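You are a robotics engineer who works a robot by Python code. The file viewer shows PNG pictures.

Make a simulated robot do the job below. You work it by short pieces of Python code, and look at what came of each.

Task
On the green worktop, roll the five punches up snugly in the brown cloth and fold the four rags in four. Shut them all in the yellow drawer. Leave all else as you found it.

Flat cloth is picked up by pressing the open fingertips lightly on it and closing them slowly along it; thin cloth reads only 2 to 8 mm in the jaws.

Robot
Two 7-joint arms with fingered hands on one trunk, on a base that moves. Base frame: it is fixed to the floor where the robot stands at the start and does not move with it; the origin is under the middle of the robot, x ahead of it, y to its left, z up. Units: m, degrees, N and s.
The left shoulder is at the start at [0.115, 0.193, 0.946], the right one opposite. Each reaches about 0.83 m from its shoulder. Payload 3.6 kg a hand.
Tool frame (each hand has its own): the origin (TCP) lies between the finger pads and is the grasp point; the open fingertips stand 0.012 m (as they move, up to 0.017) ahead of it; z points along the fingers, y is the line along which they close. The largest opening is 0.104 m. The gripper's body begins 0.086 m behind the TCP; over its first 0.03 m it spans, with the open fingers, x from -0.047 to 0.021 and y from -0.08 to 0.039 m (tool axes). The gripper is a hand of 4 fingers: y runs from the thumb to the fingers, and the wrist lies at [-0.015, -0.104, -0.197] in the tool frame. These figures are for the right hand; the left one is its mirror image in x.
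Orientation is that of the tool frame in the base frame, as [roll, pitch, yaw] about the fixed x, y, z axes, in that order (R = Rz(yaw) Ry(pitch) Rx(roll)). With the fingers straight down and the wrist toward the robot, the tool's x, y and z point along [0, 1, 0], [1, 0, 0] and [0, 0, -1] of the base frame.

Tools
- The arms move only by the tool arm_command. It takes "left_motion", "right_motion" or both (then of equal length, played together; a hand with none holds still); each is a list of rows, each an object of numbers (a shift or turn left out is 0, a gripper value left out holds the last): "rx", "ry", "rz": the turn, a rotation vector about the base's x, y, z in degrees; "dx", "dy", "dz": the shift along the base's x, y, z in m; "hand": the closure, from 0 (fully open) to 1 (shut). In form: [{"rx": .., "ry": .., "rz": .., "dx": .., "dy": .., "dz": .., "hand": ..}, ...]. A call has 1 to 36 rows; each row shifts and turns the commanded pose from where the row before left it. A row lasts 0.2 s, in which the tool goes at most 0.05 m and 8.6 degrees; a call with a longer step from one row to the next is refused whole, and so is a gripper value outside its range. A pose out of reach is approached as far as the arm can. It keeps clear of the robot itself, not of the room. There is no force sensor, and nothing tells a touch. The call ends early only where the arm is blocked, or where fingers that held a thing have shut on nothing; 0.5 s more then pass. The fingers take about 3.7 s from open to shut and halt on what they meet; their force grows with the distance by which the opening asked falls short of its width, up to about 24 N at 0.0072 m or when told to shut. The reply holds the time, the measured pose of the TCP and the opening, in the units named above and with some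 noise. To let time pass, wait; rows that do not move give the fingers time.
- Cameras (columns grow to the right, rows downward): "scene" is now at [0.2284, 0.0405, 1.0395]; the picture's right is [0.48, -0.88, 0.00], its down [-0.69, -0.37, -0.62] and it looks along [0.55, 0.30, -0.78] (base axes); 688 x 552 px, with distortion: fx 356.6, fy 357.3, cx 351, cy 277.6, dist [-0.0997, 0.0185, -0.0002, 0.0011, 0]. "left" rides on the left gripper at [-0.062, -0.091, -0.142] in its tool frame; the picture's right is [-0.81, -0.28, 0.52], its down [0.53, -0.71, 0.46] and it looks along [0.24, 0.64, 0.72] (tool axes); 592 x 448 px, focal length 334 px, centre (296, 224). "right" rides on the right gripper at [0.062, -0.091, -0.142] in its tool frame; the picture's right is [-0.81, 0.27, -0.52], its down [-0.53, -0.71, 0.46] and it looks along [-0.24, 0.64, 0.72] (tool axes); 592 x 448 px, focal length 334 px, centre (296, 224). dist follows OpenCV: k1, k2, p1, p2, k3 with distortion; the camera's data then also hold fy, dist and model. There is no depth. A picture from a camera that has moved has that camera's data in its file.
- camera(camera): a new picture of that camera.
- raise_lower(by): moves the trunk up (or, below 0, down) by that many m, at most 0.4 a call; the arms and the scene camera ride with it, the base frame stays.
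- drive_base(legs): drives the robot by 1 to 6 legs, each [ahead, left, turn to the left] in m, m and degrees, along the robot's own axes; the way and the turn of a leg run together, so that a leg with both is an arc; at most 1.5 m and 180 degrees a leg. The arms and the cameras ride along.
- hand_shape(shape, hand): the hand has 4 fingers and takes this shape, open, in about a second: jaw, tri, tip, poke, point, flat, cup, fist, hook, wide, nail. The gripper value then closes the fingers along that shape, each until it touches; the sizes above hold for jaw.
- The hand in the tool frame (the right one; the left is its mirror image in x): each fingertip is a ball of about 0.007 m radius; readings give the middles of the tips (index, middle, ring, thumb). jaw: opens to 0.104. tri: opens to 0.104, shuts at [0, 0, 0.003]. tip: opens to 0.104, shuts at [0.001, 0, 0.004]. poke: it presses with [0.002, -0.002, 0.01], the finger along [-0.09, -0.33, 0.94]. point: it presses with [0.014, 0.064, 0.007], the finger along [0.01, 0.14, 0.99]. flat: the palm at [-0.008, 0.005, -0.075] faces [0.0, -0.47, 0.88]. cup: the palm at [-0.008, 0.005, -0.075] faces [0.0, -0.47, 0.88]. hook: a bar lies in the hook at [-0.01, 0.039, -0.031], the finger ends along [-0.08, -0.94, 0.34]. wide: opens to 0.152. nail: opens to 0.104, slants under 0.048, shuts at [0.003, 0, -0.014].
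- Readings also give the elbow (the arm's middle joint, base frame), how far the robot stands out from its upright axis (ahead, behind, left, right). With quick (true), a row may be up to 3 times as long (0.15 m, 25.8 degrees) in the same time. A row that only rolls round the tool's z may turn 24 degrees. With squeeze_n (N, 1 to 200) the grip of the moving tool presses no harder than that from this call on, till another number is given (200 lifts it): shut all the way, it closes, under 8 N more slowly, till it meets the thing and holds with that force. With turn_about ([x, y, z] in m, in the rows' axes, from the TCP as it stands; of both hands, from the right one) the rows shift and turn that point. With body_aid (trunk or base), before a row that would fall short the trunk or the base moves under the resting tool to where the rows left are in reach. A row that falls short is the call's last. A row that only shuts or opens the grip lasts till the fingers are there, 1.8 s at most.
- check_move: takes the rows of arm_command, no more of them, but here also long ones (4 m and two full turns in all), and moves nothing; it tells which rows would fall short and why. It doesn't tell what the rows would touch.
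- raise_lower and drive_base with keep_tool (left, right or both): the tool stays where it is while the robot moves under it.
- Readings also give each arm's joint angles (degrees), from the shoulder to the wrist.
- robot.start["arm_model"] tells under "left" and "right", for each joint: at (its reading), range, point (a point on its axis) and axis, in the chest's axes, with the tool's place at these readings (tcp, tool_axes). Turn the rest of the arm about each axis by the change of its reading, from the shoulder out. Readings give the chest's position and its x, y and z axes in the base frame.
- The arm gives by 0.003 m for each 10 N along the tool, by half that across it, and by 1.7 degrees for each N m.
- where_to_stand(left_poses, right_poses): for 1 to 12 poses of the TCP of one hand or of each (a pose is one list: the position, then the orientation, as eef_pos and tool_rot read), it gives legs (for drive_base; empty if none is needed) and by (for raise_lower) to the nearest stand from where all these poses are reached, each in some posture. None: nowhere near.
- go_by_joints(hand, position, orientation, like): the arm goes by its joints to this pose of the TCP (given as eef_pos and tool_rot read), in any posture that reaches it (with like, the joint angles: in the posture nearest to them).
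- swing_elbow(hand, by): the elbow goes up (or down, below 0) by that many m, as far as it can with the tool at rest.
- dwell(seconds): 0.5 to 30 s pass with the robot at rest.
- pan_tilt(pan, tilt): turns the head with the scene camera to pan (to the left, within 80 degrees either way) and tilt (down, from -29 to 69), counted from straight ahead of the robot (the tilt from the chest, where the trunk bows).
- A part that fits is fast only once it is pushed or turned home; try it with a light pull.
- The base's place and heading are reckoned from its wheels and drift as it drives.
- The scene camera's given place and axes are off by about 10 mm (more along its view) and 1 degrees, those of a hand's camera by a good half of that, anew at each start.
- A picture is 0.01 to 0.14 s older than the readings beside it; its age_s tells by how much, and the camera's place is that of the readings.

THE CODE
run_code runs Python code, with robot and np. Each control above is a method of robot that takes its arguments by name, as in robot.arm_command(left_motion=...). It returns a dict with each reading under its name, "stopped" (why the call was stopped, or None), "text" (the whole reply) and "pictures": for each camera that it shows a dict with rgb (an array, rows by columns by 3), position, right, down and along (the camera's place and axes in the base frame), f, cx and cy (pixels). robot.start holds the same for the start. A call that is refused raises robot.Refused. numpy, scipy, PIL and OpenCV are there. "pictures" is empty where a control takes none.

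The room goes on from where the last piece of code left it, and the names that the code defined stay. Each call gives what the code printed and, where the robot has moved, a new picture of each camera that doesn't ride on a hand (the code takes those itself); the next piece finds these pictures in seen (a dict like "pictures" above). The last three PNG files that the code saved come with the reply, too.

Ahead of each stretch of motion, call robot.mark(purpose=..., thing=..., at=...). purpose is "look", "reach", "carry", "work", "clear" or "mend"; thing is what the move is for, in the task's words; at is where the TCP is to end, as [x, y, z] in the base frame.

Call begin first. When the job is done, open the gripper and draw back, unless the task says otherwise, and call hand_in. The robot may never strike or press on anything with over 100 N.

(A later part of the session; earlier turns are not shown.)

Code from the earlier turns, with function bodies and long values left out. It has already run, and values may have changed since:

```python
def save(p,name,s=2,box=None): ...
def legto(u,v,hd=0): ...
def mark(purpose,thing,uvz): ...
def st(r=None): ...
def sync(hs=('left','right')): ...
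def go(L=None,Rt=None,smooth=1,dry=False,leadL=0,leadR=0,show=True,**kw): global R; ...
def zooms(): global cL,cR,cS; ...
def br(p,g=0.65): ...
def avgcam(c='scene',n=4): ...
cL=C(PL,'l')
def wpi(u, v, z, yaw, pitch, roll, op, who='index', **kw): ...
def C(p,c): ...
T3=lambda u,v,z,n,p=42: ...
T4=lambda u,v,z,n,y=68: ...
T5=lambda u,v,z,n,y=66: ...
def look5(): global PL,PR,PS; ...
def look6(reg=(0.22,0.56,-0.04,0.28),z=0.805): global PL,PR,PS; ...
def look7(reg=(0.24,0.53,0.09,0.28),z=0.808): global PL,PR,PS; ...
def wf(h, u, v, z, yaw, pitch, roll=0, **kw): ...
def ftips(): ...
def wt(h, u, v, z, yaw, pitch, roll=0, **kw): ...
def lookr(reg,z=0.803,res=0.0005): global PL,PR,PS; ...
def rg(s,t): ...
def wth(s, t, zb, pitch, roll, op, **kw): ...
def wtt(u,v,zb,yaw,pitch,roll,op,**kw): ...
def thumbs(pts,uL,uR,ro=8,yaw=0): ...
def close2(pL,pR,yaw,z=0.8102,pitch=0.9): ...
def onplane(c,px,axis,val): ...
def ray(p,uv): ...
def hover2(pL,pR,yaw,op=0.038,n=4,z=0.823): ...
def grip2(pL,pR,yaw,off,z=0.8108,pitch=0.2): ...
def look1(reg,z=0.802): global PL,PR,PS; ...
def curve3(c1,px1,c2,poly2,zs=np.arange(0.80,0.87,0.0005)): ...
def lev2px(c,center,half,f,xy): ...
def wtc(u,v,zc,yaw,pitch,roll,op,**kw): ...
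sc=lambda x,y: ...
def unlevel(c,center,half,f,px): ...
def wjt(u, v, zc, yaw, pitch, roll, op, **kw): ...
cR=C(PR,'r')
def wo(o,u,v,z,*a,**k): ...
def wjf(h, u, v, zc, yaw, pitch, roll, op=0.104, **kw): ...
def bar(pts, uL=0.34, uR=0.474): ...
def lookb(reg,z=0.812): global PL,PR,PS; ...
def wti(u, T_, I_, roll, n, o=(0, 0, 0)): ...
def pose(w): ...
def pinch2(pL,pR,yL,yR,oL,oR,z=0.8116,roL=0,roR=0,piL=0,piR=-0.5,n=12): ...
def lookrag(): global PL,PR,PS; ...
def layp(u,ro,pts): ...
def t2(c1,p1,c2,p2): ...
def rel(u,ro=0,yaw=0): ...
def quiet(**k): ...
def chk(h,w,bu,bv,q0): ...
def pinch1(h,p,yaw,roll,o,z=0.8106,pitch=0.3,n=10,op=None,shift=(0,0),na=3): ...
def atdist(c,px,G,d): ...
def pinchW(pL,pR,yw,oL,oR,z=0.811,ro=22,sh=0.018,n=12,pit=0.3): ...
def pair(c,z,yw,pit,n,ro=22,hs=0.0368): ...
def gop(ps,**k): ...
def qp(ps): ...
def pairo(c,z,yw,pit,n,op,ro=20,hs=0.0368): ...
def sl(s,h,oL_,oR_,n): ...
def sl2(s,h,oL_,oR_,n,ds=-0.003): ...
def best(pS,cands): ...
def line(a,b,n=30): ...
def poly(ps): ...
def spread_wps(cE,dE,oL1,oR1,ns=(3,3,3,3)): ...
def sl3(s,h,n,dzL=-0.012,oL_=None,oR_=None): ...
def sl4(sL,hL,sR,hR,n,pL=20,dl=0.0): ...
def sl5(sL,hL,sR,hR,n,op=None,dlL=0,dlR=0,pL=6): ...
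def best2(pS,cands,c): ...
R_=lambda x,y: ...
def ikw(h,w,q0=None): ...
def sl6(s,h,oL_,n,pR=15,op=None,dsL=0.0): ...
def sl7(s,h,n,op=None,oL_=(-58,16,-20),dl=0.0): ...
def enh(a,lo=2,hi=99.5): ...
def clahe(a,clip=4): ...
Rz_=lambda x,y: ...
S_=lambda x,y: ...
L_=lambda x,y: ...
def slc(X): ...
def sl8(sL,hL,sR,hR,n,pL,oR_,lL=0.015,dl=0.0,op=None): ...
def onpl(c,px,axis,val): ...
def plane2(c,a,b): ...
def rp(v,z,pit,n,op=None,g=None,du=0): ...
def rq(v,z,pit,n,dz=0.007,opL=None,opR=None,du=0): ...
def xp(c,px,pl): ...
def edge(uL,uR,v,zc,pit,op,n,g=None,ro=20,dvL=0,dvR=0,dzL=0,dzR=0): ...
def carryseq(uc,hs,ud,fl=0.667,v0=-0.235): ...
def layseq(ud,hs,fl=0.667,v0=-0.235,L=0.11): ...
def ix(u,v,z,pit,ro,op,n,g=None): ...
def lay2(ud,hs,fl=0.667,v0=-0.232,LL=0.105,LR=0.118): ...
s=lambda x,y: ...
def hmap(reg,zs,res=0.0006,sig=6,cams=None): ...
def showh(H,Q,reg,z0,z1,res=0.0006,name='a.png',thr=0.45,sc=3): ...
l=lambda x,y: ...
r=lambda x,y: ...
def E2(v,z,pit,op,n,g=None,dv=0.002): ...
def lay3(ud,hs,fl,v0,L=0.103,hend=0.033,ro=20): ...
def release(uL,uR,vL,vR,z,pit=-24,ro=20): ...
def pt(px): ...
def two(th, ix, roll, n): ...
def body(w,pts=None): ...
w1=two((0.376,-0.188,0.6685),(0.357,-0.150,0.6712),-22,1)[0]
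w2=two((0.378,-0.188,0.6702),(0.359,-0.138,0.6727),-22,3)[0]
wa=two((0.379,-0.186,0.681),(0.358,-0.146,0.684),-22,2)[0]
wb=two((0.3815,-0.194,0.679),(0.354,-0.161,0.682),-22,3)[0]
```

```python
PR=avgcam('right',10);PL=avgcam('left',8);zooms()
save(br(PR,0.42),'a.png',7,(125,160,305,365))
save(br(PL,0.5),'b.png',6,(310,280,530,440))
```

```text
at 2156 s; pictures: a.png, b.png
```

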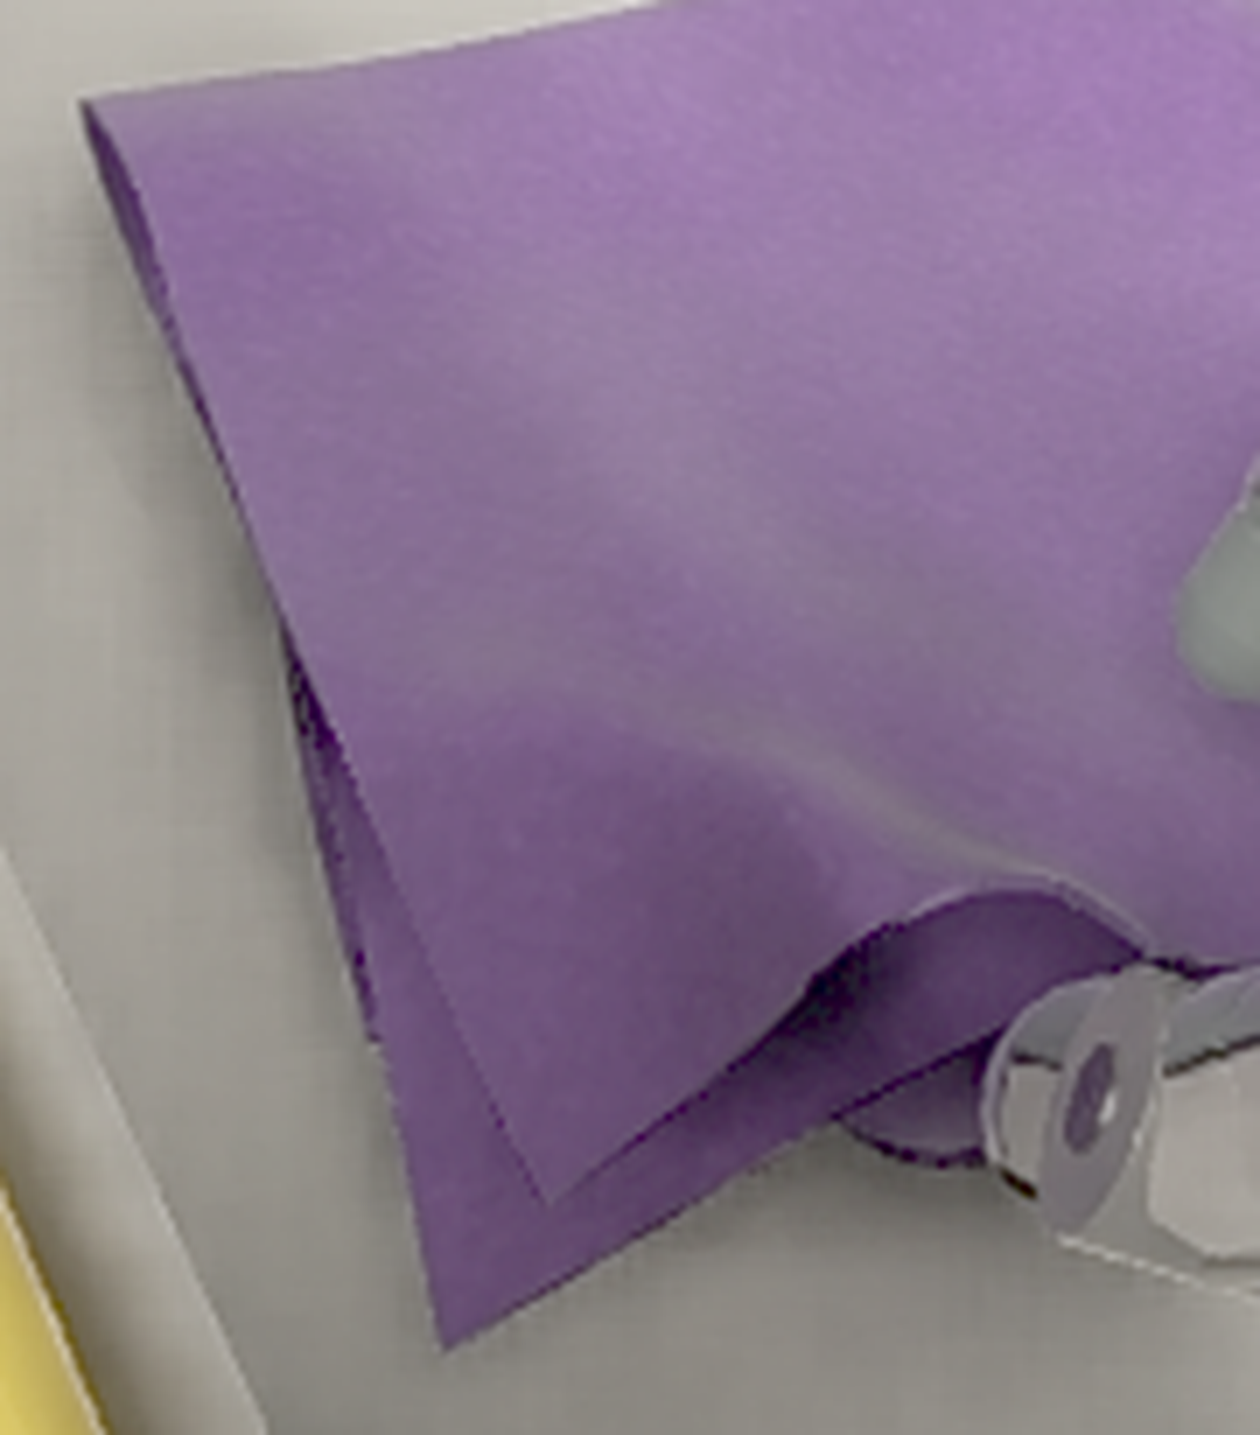

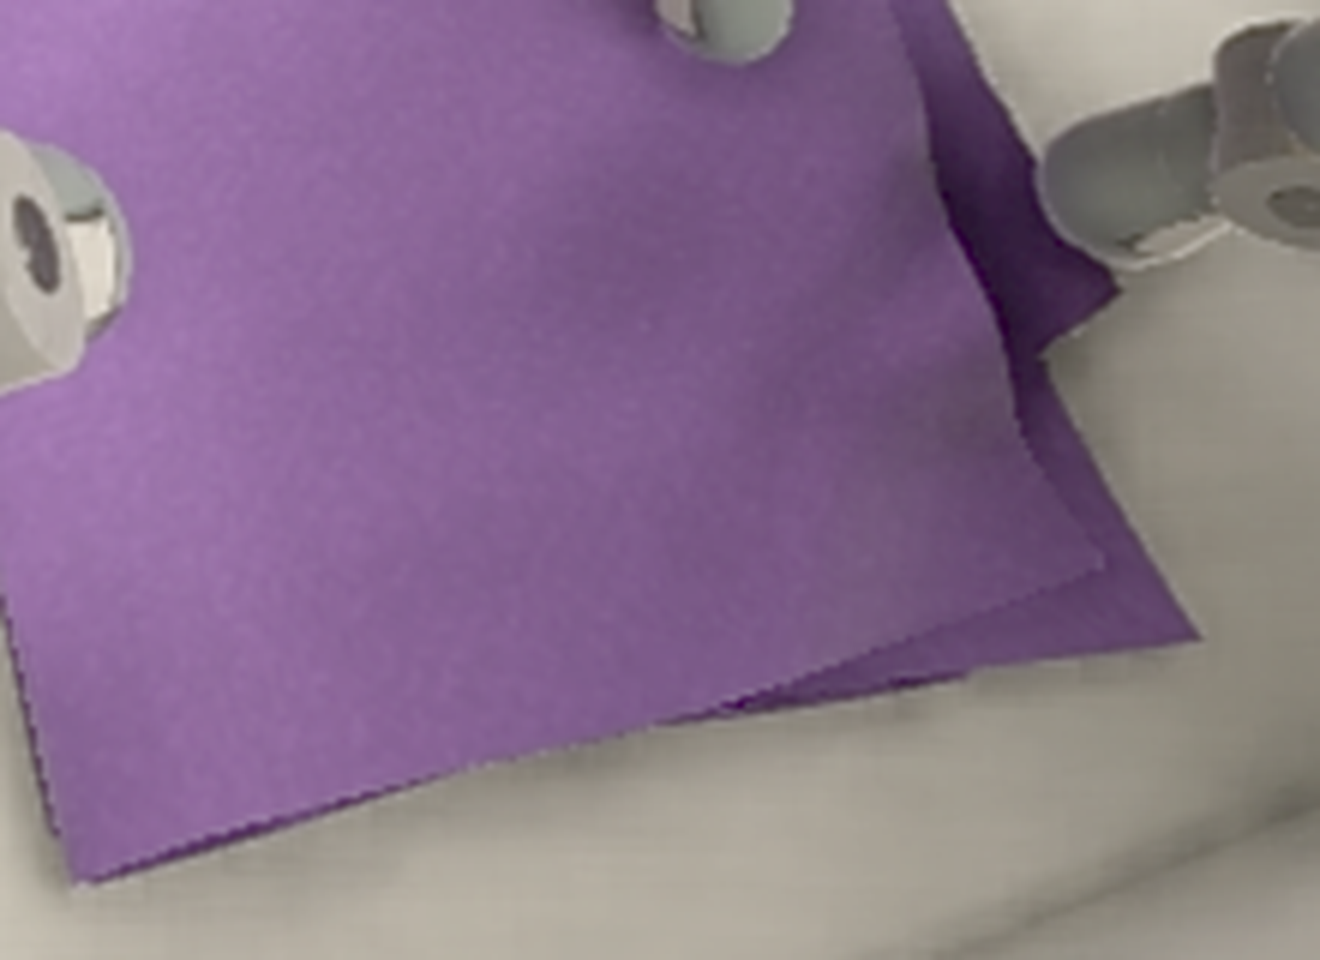

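```python
print(onpl(cL,(471.7,393),2,0.661),t2(cL,(471.7,393),cR,(125+375/7,160+1040/7)))
def bodyL(w): 
    pts={'b1':[-0.021,-0.08,-0.086],'b2':[0.047,-0.08,-0.086],'th':[0,-0.05,-0.045],'cam':[-0.062,-0.091,-0.142],'wrist':[0.015,-0.104,-0.197],'f':[0.047,0.04,-0.05]}
    return body(w,pts)
for pl,rl,pr,rr,yr in [(-40,28,-32,-28,0),(-38,25,-25,-30,10),(-35,25,-20,-30,20)]:
    L_=[wpi(0.305,-0.185,0.73,0,-28,23,0.015,n=4),wpi(0.335,-0.224,0.685,0,pl,rl,0.004,n=4),wpi(0.335,-0.226,0.671,0,pl,rl,0.004,n=2),wpi(0.335,-0.226,0.671,0,pl,rl,0.004,n=4)]
    R_=[wpi(0.375,-0.175,0.70,22,-12,-26,0.015,n=4),wpi(0.378,-0.194,0.685,yr,pr,rr,0.004,n=4),wpi(0.377,-0.194,0.669,yr,pr,rr,0.004,n=2),wpi(0.377,-0.216,0.669,yr,pr,rr,0.004,n=4)]
    print(quiet(L=L_,Rt=R_));print(bodyL(L_[-1]));print(body(R_[-1]))
```

```text
[ 0.3455 -0.2334  0.661 ] (array([ 0.345, -0.233,  0.662]), 0.0005)
(True, 'rows 14 in reach\n')
{'b1': [0.312, -0.237, 0.796], 'b2': [0.251, -0.258, 0.772], 'th': [0.312, -0.244, 0.742], 'cam': [0.321, -0.201, 0.856], 'wrist': [0.228, -0.203, 0.874], 'f': [0.268, -0.186, 0.67]}
{'b1': [0.4, -0.244, 0.792], 'b2': [0.461, -0.261, 0.764], 'b3': [0.415, -0.23, 0.814], 'b4': [0.475, -0.247, 0.787], 'cam': [0.391, -0.217, 0.856], 'wrist': [0.484, -0.222, 0.873]}
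(True, 'rows 14 in reach\n')
{'b1': [0.316, -0.241, 0.797], 'b2': [0.255, -0.258, 0.774], 'th': [0.315, -0.245, 0.742], 'cam': [0.33, -0.207, 0.857], 'wrist': [0.237, -0.207, 0.879], 'f': [0.27, -0.184, 0.674]}
{'b1': [0.411, -0.254, 0.786], 'b2': [0.471, -0.258, 0.756], 'b3': [0.424, -0.241, 0.81], 'b4': [0.484, -0.245, 0.779], 'cam': [0.4, -0.237, 0.854], 'wrist': [0.494, -0.228, 0.867]}
(True, 'rows 14 in reach\n')
{'b1': [0.316, -0.247, 0.796], 'b2': [0.255, -0.264, 0.772], 'th': [0.315, -0.249, 0.741], 'cam': [0.33, -0.217, 0.858], 'wrist': [0.237, -0.218, 0.879], 'f': [0.27, -0.184, 0.677]}
{'b1': [0.42, -0.257, 0.782], 'b2': [0.48, -0.248, 0.75], 'b3': [0.431, -0.244, 0.807], 'b4': [0.491, -0.235, 0.775], 'cam': [0.409, -0.247, 0.851], 'wrist': [0.5, -0.224, 0.864]}
at 2156 s; pictures: scene
```

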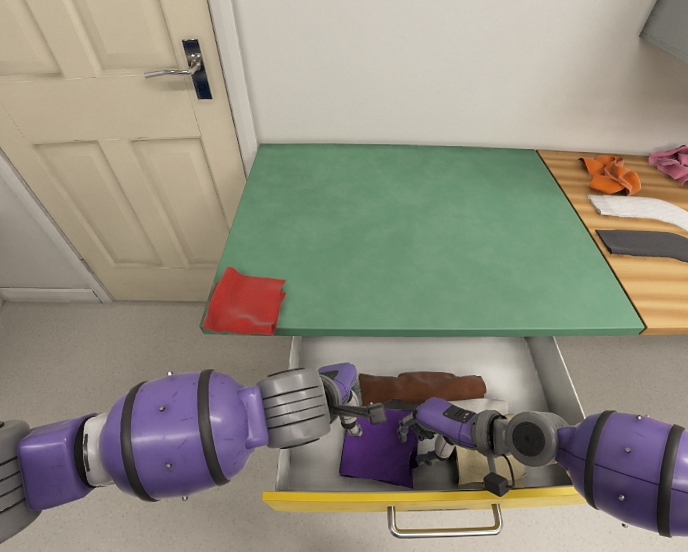

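```python
def bod2(w,s):
    pts={'b1':[0.021,-0.07,-0.086],'b2':[-0.047,-0.05,-0.086],'th':[0,-0.055,-0.045],'ip':[0,-0.03,-0.012],'cam':[0.062,-0.091,-0.142],'ring':[-0.032,0.033,-0.04],'dip':[0,0.02,-0.01]}
    return body(w,{k:[s*x[0],x[1],x[2]] for k,x in pts.items()})
L_=[wpi(0.305,-0.18,0.73,-12,-20,22,0.015,n=4),wpi(0.334,-0.224,0.685,-25,-24,26,0.004,n=4),wpi(0.335,-0.226,0.671,-25,-24,26,0.004,n=2),wpi(0.335,-0.226,0.671,-25,-24,26,0.004,n=4)]
R_=[wpi(0.368,-0.175,0.695,32,-10,-24,0.015,n=4),wpi(0.378,-0.194,0.685,25,-24,-26,0.004,n=4),wpi(0.377,-0.194,0.669,25,-24,-26,0.004,n=2),wpi(0.377,-0.216,0.669,25,-24,-26,0.004,n=4)]
print(quiet(L=L_,Rt=R_));print(bod2(L_[-1],-1));print(bod2(R_[-1],1))
```

```text
(True, 'rows 14 in reach\n')
{'b1': [0.301, -0.25, 0.785], 'b2': [0.249, -0.218, 0.75], 'th': [0.299, -0.254, 0.737], 'ip': [0.316, -0.25, 0.7], 'cam': [0.316, -0.247, 0.856], 'ring': [0.305, -0.177, 0.684], 'dip': [0.336, -0.21, 0.678]}
{'b1': [0.411, -0.24, 0.783], 'b2': [0.463, -0.208, 0.748], 'th': [0.413, -0.244, 0.735], 'ip': [0.396, -0.24, 0.698], 'cam': [0.396, -0.237, 0.854], 'ring': [0.407, -0.167, 0.682], 'dip': [0.376, -0.2, 0.676]}
at 2156 s; pictures: scene
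```

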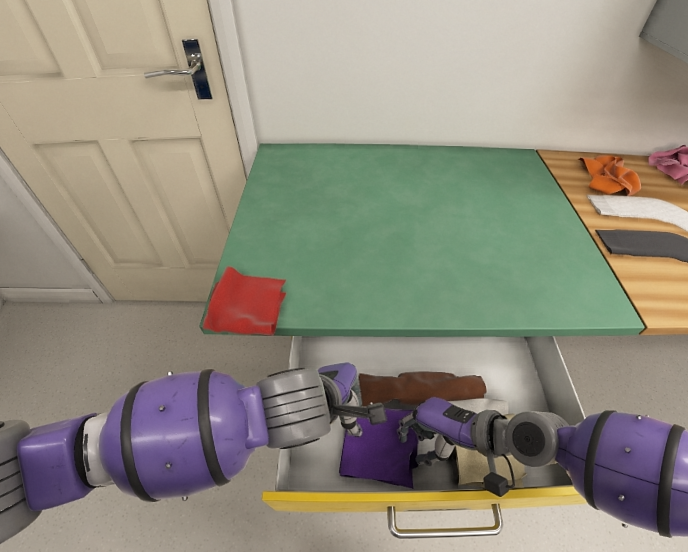

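```python
for yl in (-38,-45):
    L_=[wpi(0.305,-0.18,0.73,yl/2,-18,22,0.015,n=4),wpi(0.334,-0.224,0.685,yl,-22,26,0.004,n=4),wpi(0.335,-0.226,0.671,yl,-22,26,0.004,n=2),wpi(0.335,-0.226,0.671,yl,-22,26,0.004,n=4)]
    R_=[wpi(0.368,-0.175,0.695,35,-9,-24,0.015,n=4),wpi(0.378,-0.194,0.685,30,-21,-26,0.004,n=4),wpi(0.377,-0.194,0.669,30,-21,-26,0.004,n=2),wpi(0.377,-0.216,0.669,30,-21,-26,0.004,n=4)]
    print(quiet(L=L_,Rt=R_));print(bod2(L_[-1],-1));print(bod2(R_[-1],1))
```

```text
(True, 'rows 14 in reach\n')
{'b1': [0.295, -0.245, 0.784], 'b2': [0.251, -0.201, 0.749], 'th': [0.292, -0.247, 0.735], 'ip': [0.311, -0.246, 0.699], 'cam': [0.308, -0.247, 0.855], 'ring': [0.317, -0.172, 0.685], 'dip': [0.339, -0.211, 0.678]}
{'b1': [0.415, -0.242, 0.781], 'b2': [0.464, -0.204, 0.746], 'th': [0.417, -0.244, 0.733], 'ip': [0.399, -0.24, 0.696], 'cam': [0.402, -0.244, 0.852], 'ring': [0.403, -0.165, 0.684], 'dip': [0.375, -0.2, 0.676]}
(True, 'rows 14 in reach\n')
{'b1': [0.293, -0.24, 0.784], 'b2': [0.255, -0.191, 0.749], 'th': [0.29, -0.241, 0.735], 'ip': [0.308, -0.243, 0.699], 'cam': [0.306, -0.244, 0.855], 'ring': [0.324, -0.17, 0.685], 'dip': [0.341, -0.211, 0.678]}
{'b1': [0.415, -0.242, 0.781], 'b2': [0.464, -0.204, 0.746], 'th': [0.417, -0.244, 0.733], 'ip': [0.399, -0.24, 0.696], 'cam': [0.402, -0.244, 0.852], 'ring': [0.403, -0.165, 0.684], 'dip': [0.375, -0.2, 0.676]}
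at 2156 s; pictures: scene
```

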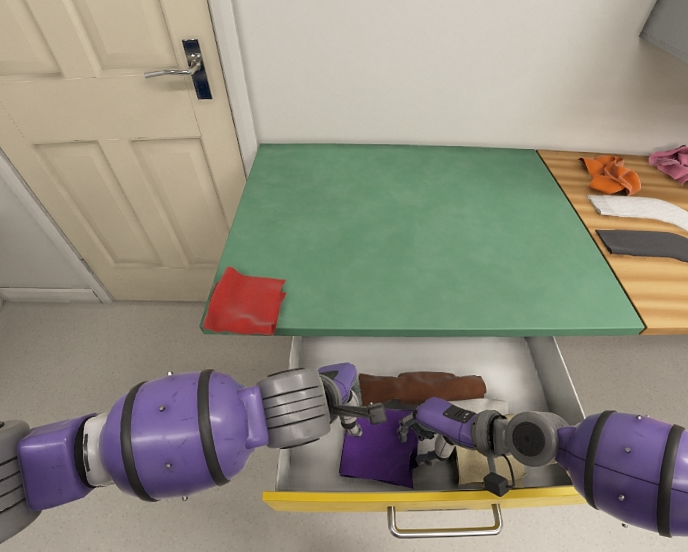

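```python
def wi(u,v,z,y,p,r,n,op=0.002):
    w=wpi(u,v,z,y,p,r,op,n=n)
    if op<=0.002: w['g']=1
    return w
L_=[wi(0.305,-0.18,0.735,-22,-18,22,4,0.018),wi(0.335,-0.225,0.688,-45,-22,26,4)]
R_=[wi(0.366,-0.176,0.699,35,-9,-24,4,0.014),wi(0.378,-0.194,0.686,30,-21,-26,4)]
mark('reach','purple rag',(0.378,-0.2,0.69))
go(L=L_,Rt=R_,squeeze_n=7);ftips()
lookr((0.30,0.42,-0.26,-0.15),z=0.664,res=0.00025)
```

```text
left uvz [ 0.3285 -0.2276  0.6935] ypr [-45.1 -22.1  25.9] open 0.0 tip q [ 61.  19. -92.  84.  56. -46.  35.] elb [-0.01 -0.27  1.01]
right uvz [ 0.3818 -0.1992  0.6922] ypr [ 30.1 -21.1 -26.3] open 0.0 tip q [ 53.  50. -81.  93.  69. -35.  21.] elb [ 0.66 -0.34  1.05]
t 2158.0 base [ 0.2531 -0.5146] 0.5 chest [ 0.2533 -0.4849  1.2489]
 err left [-1.   0.7 -0.4] tips z [0.6808 0.7234 0.725  0.6863]
 err right [-0.6 -0.5  0.4] tips z [0.6805 0.7225 0.7235 0.6855]
left [[0.3357, -0.226, 0.6878], [0.3162, -0.2, 0.7304], [0.301, -0.1892, 0.732], [0.3249, -0.233, 0.6933]]
right [[0.3768, -0.1968, 0.6875], [0.4014, -0.176, 0.7295], [0.4186, -0.1691, 0.7305], [0.3852, -0.2074, 0.6925]]
at 2158 s; pictures: scene, a.png, b.png, c.png
```

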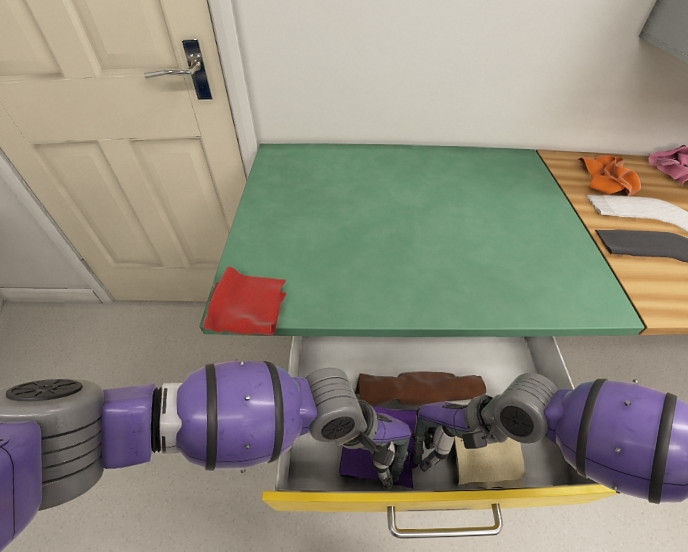

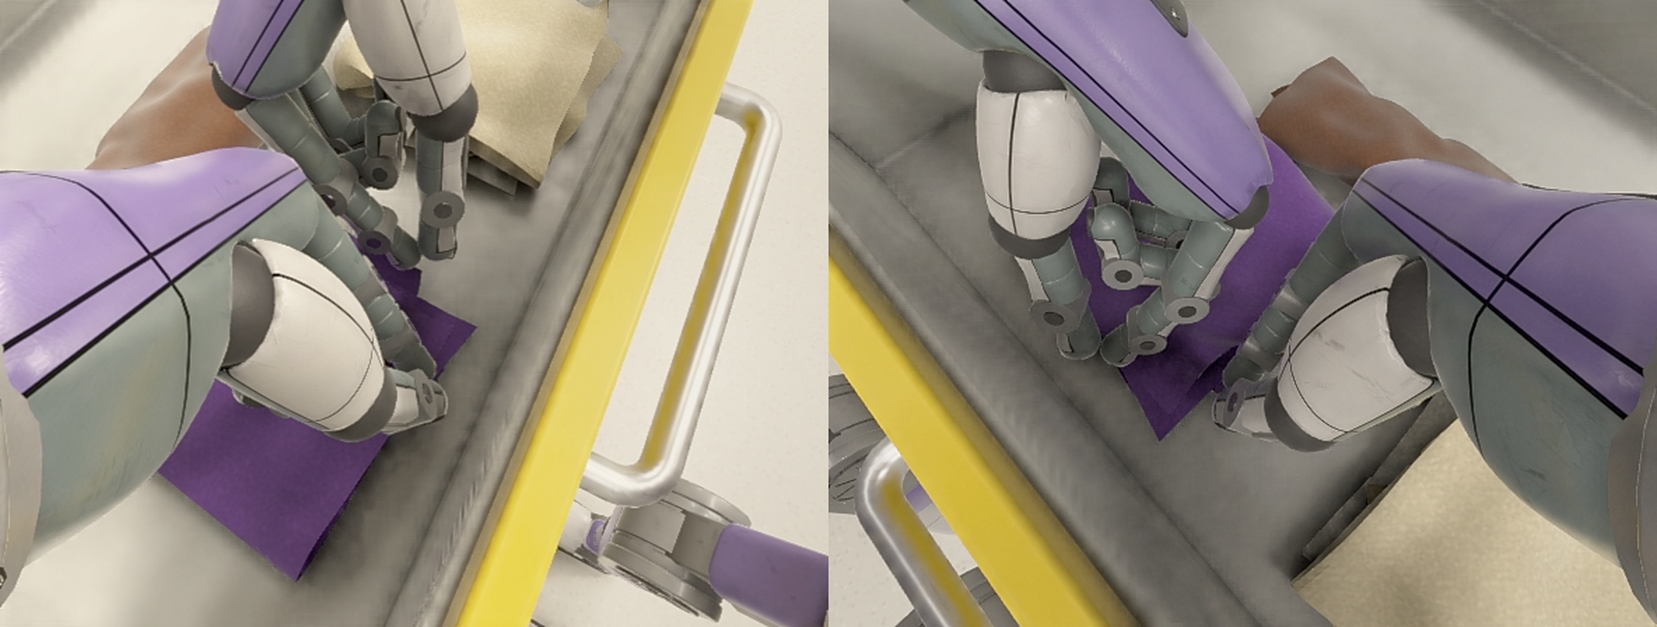

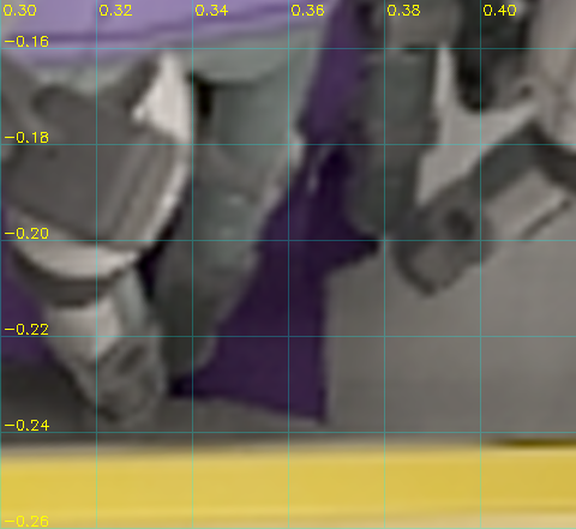

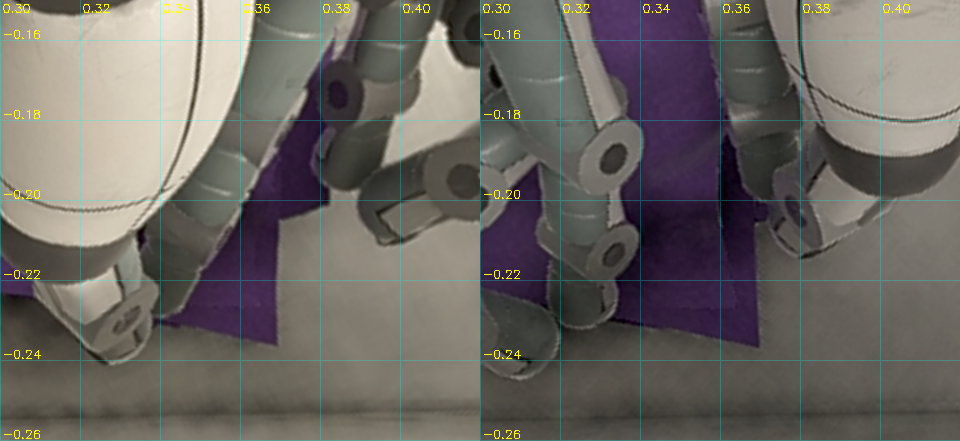

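```python
mark('work','purple rag',(0.382,-0.22,0.675))
go(L=[wi(0.335,-0.225,0.670,-45,-22,26,3)],Rt=[wi(0.3785,-0.191,0.6665,30,-21,-26,3)],smooth=0,squeeze_n=7);ftips()
lookr((0.30,0.42,-0.26,-0.15),z=0.662,res=0.00025)
```

```text
left uvz [ 0.3285 -0.2276  0.6765] ypr [-45.  -22.1  25.9] open 0.0 tip q [ 60.  17. -92.  80.  57. -44.  32.] elb [-0.01 -0.28  1.  ]
right uvz [ 0.3825 -0.1956  0.6729] ypr [ 30.1 -21.  -26.4] open 0.0 tip q [ 52.  47. -81.  88.  71. -34.  17.] elb [ 0.65 -0.34  1.04]
t 2159.1 base [ 0.2531 -0.5146] 0.5 chest [ 0.2531 -0.4851  1.249 ]
 err left [-1.   0.7  0.6] tips z [0.6656 0.7111 0.7117 0.6688]
 err right [-0.5  0.1  0.6] tips z [0.6626 0.7093 0.7105 0.6659]
left [[0.3352, -0.2276, 0.6726], [0.3161, -0.1951, 0.7181], [0.3015, -0.1848, 0.7187], [0.3258, -0.2316, 0.6758]]
right [[0.3792, -0.1964, 0.6696], [0.4043, -0.168, 0.7163], [0.421, -0.161, 0.7175], [0.3858, -0.2025, 0.6729]]
at 2164 s; pictures: scene, a.png, b.png, c.png
```

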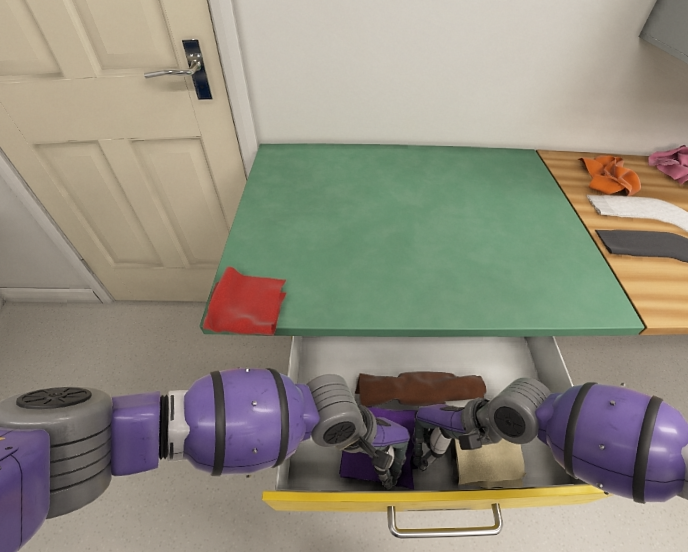

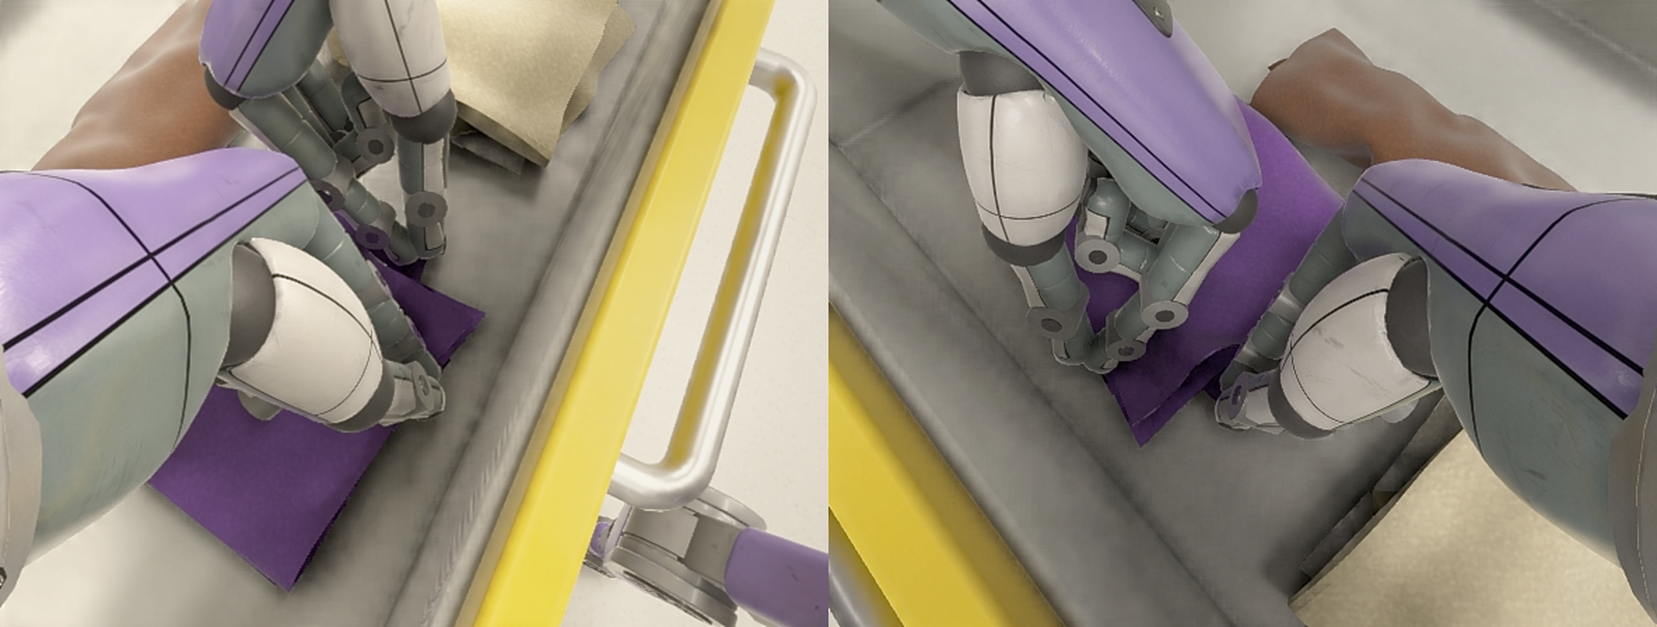

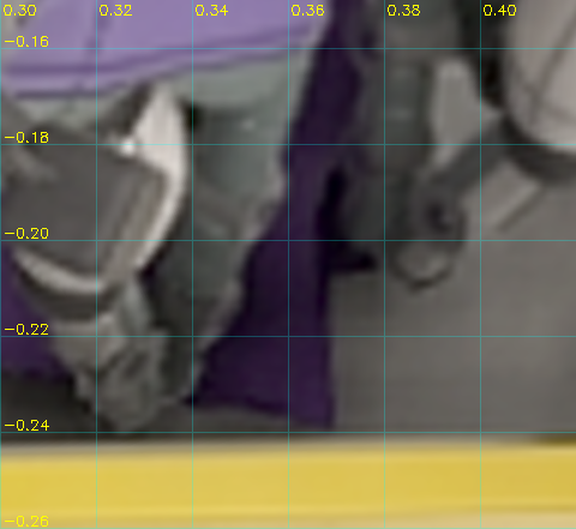

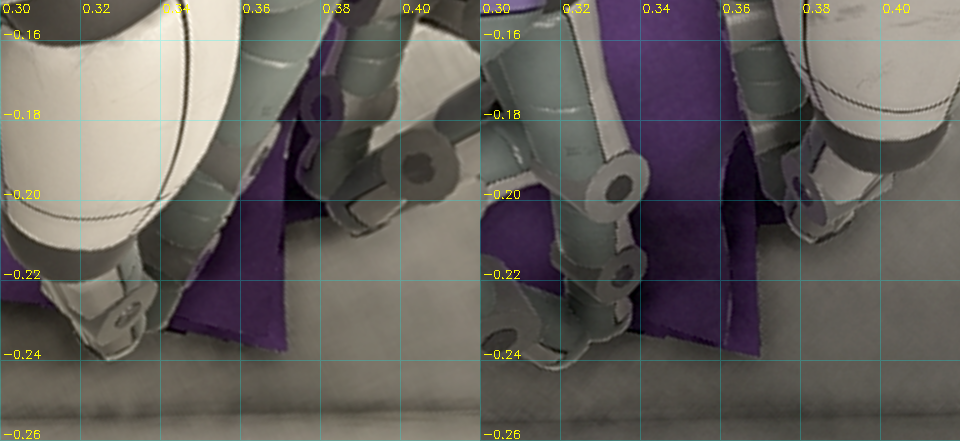

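```python
go(Rt=[wi(0.3785,-0.192,0.6657,30,-21,-26,1),wi(0.3775,-0.213,0.6657,30,-21,-26,6)],smooth=0,squeeze_n=7);ftips()
lookr((0.30,0.42,-0.26,-0.15),z=0.662,res=0.00025)
```

```text
left uvz [ 0.3288 -0.2285  0.6763] ypr [-44.9 -22.   25.9] open 0.0 tip q [ 60.  17. -92.  80.  57. -44.  32.] elb [-0.01 -0.28  1.  ]
right uvz [ 0.3813 -0.2168  0.6728] ypr [ 30.1 -21.  -26.3] open 0.0 tip q [ 50.  49. -81.  92.  66. -33.  21.] elb [ 0.66 -0.35  1.05]
t 2167.9 base [ 0.2531 -0.5146] 0.5 chest [ 0.2532 -0.4851  1.249 ]
 err right [-0.7  0.9  1.3] tips z [0.6628 0.7115 0.7113 0.6649]
left [[0.334, -0.2288, 0.672], [0.3164, -0.194, 0.7214], [0.3027, -0.1826, 0.7226], [0.326, -0.2326, 0.6756]]
right [[0.3776, -0.2174, 0.6698], [0.4027, -0.1875, 0.7185], [0.4192, -0.1792, 0.7183], [0.3848, -0.2238, 0.6719]]
at 2173 s; pictures: scene, a.png, b.png, c.png
```

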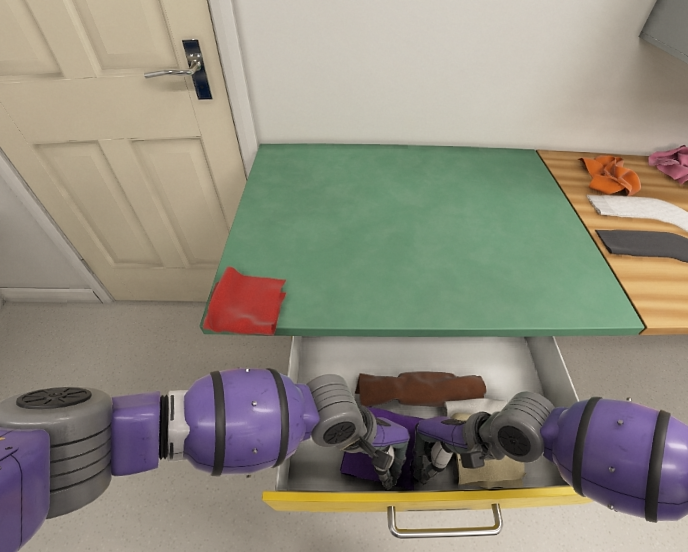

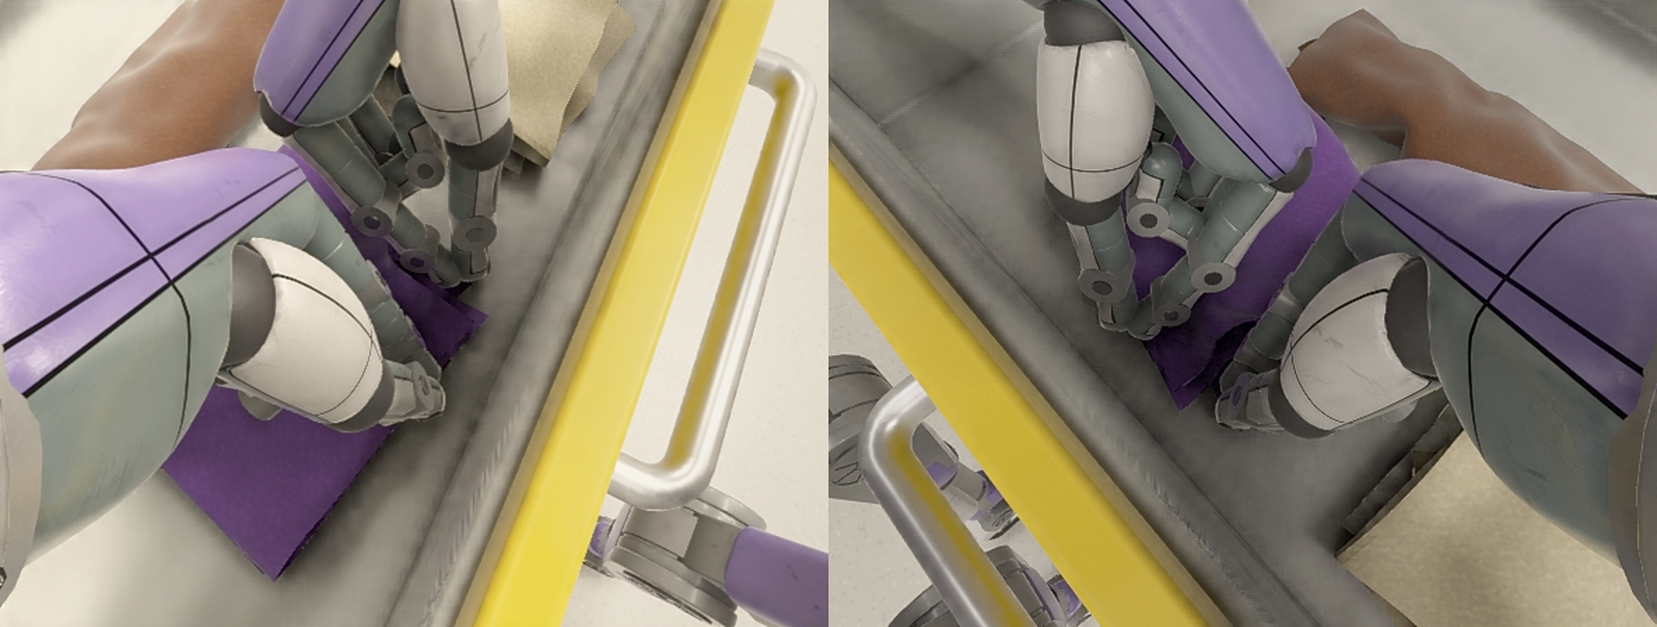

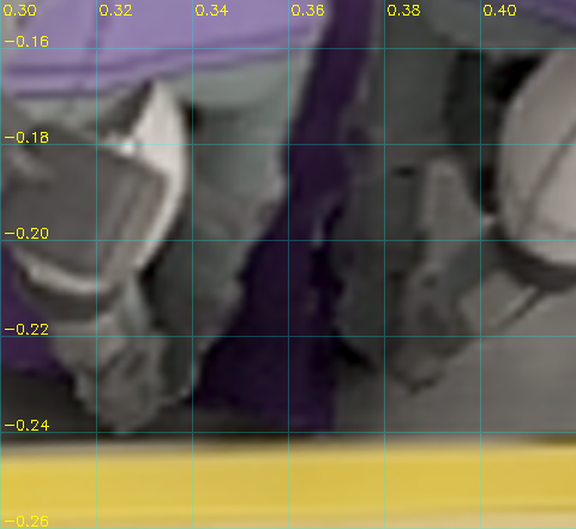

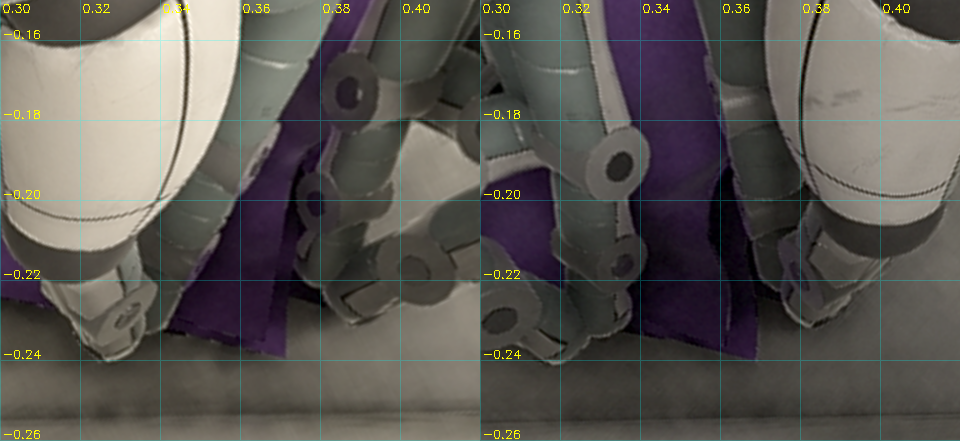

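```python
mark('clear','purple rag',(0.27,-0.15,0.79))
pe=pairo((0.305,-0.155),0.785,0,-4,4,0.044,20,0.042)
L_=[wi(0.335,-0.225,0.680,-45,-22,26,2),wi(0.333,-0.218,0.694,-42,-22,26,3,0.016),wi(0.30,-0.18,0.74,-24,-15,23,3,0.03),pe[0]]
R_=[wi(0.379,-0.213,0.676,30,-21,-26,2),wi(0.379,-0.208,0.690,29,-21,-26,3,0.016),wi(0.365,-0.172,0.738,16,-15,-23,3,0.03),pe[1]]
print(quiet(L=L_,Rt=R_))
go(L=L_,Rt=R_,squeeze_n=7);ftips()
lookr((0.22,0.42,-0.26,-0.08),z=0.666,res=0.0004)
```

```text
(True, 'rows 12 in reach\n')
left uvz [ 0.2615 -0.1552  0.7847] ypr [ 0.2 -4.1 20.1] open 0.0432 tip q [ 46.  34. -74. 116.   4. -65.  88.] elb [-0.09 -0.34  1.  ]
right uvz [ 0.3469 -0.1544  0.7854] ypr [ -0.   -4.  -20.2] open 0.0441 tip q [ 35.  50. -60. 121.  10. -53.  80.] elb [ 0.67 -0.39  1.03]
t 2177.0 base [ 0.2531 -0.5146] 0.5 chest [ 0.2532 -0.485   1.2492]
 err left [-1.5 -0.2 -0.3] tips z [0.7719 0.8189 0.8216 0.776 ]
 err right [-0.1  0.6  0.4] tips z [0.7726 0.8198 0.823  0.7778]
left [[0.2631, -0.1269, 0.7789], [0.2369, -0.1564, 0.8259], [0.2189, -0.1592, 0.8286], [0.263, -0.1855, 0.783]]
right [[0.3453, -0.1262, 0.7796], [0.3721, -0.1542, 0.8268], [0.389, -0.1585, 0.83], [0.3468, -0.1843, 0.7848]]
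at 2177 s; pictures: scene, a.png, b.png, c.png
```

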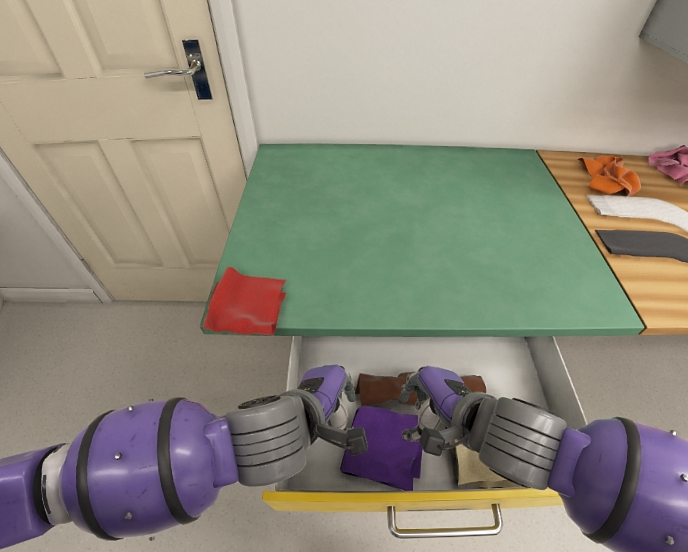

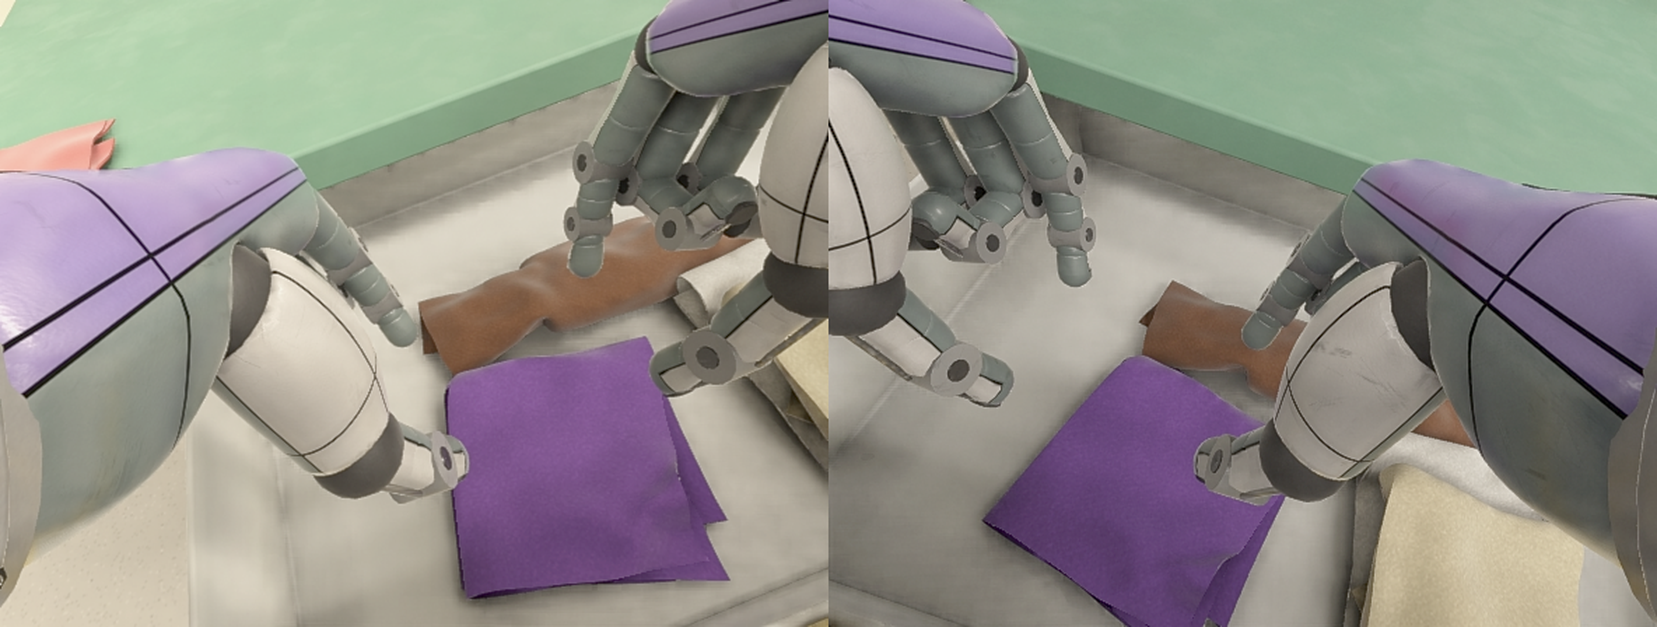

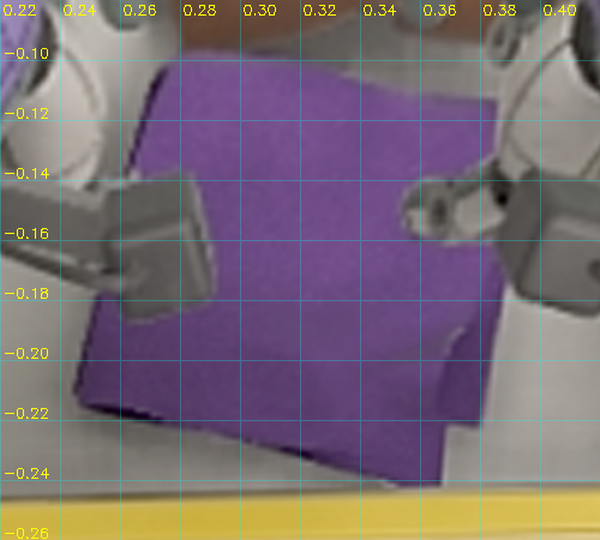

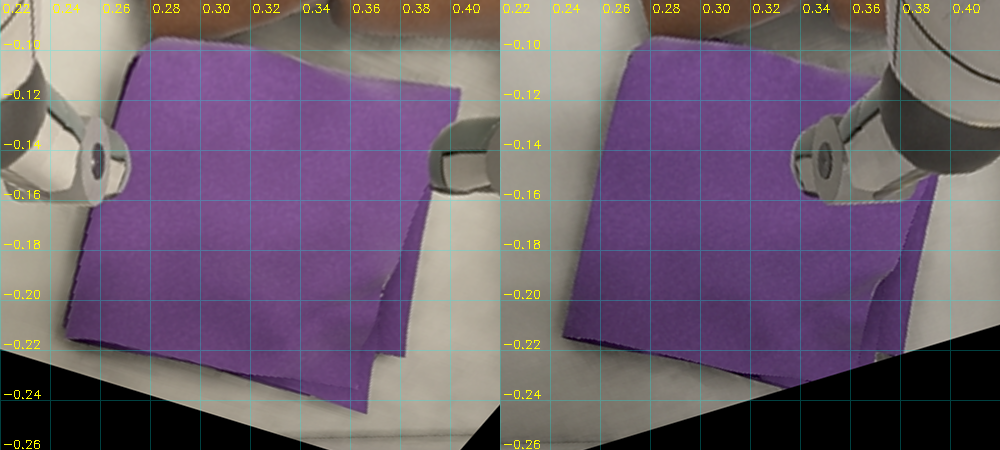

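```python
ps=[pairo((0.265,-0.14),0.815,0,12,3,0.046,20,.040),pairo((0.215,-0.125),0.825,0,34,4,0.052,19,.04)]
print(qp(ps))
mark('reach','red rag',(0.022,-0.125,0.825))
gop(ps,show=False)
R=robot.drive_base(legs=[legto(0.10,-0.514)]);print(R['stopped']);sync();st();ftips()
lookr((-0.04,0.18,-0.07,0.13),z=0.806,res=0.0004)
```

```text
(True, 'rows 7 in reach\n')
None
left uvz [ 0.0201 -0.125   0.8243] ypr [-0.1 34.  19.2] open 0.0516 tip q [ 30.  48. -70. 118. -56. -51. 112.] elb [-0.31 -0.42  1.02]
right uvz [ 0.1008 -0.1255  0.8247] ypr [ -0.1  33.9 -18.8] open 0.0513 tip q [ 21.  31. -60. 114. -55. -49.  95.] elb [ 0.43 -0.45  0.96]
t 2180.7 base [ 0.0992 -0.5202] 0.4 chest [ 0.0973 -0.4849  1.2489]
left [[0.0214, -0.0956, 0.8398], [-0.0039, -0.1514, 0.8563], [-0.0219, -0.1554, 0.857], [0.0209, -0.1518, 0.8025]]
right [[0.0995, -0.0965, 0.8392], [0.125, -0.1511, 0.858], [0.1418, -0.1567, 0.8582], [0.0994, -0.1519, 0.8024]]
at 2181 s; pictures: scene, a.png, b.png, c.png
```

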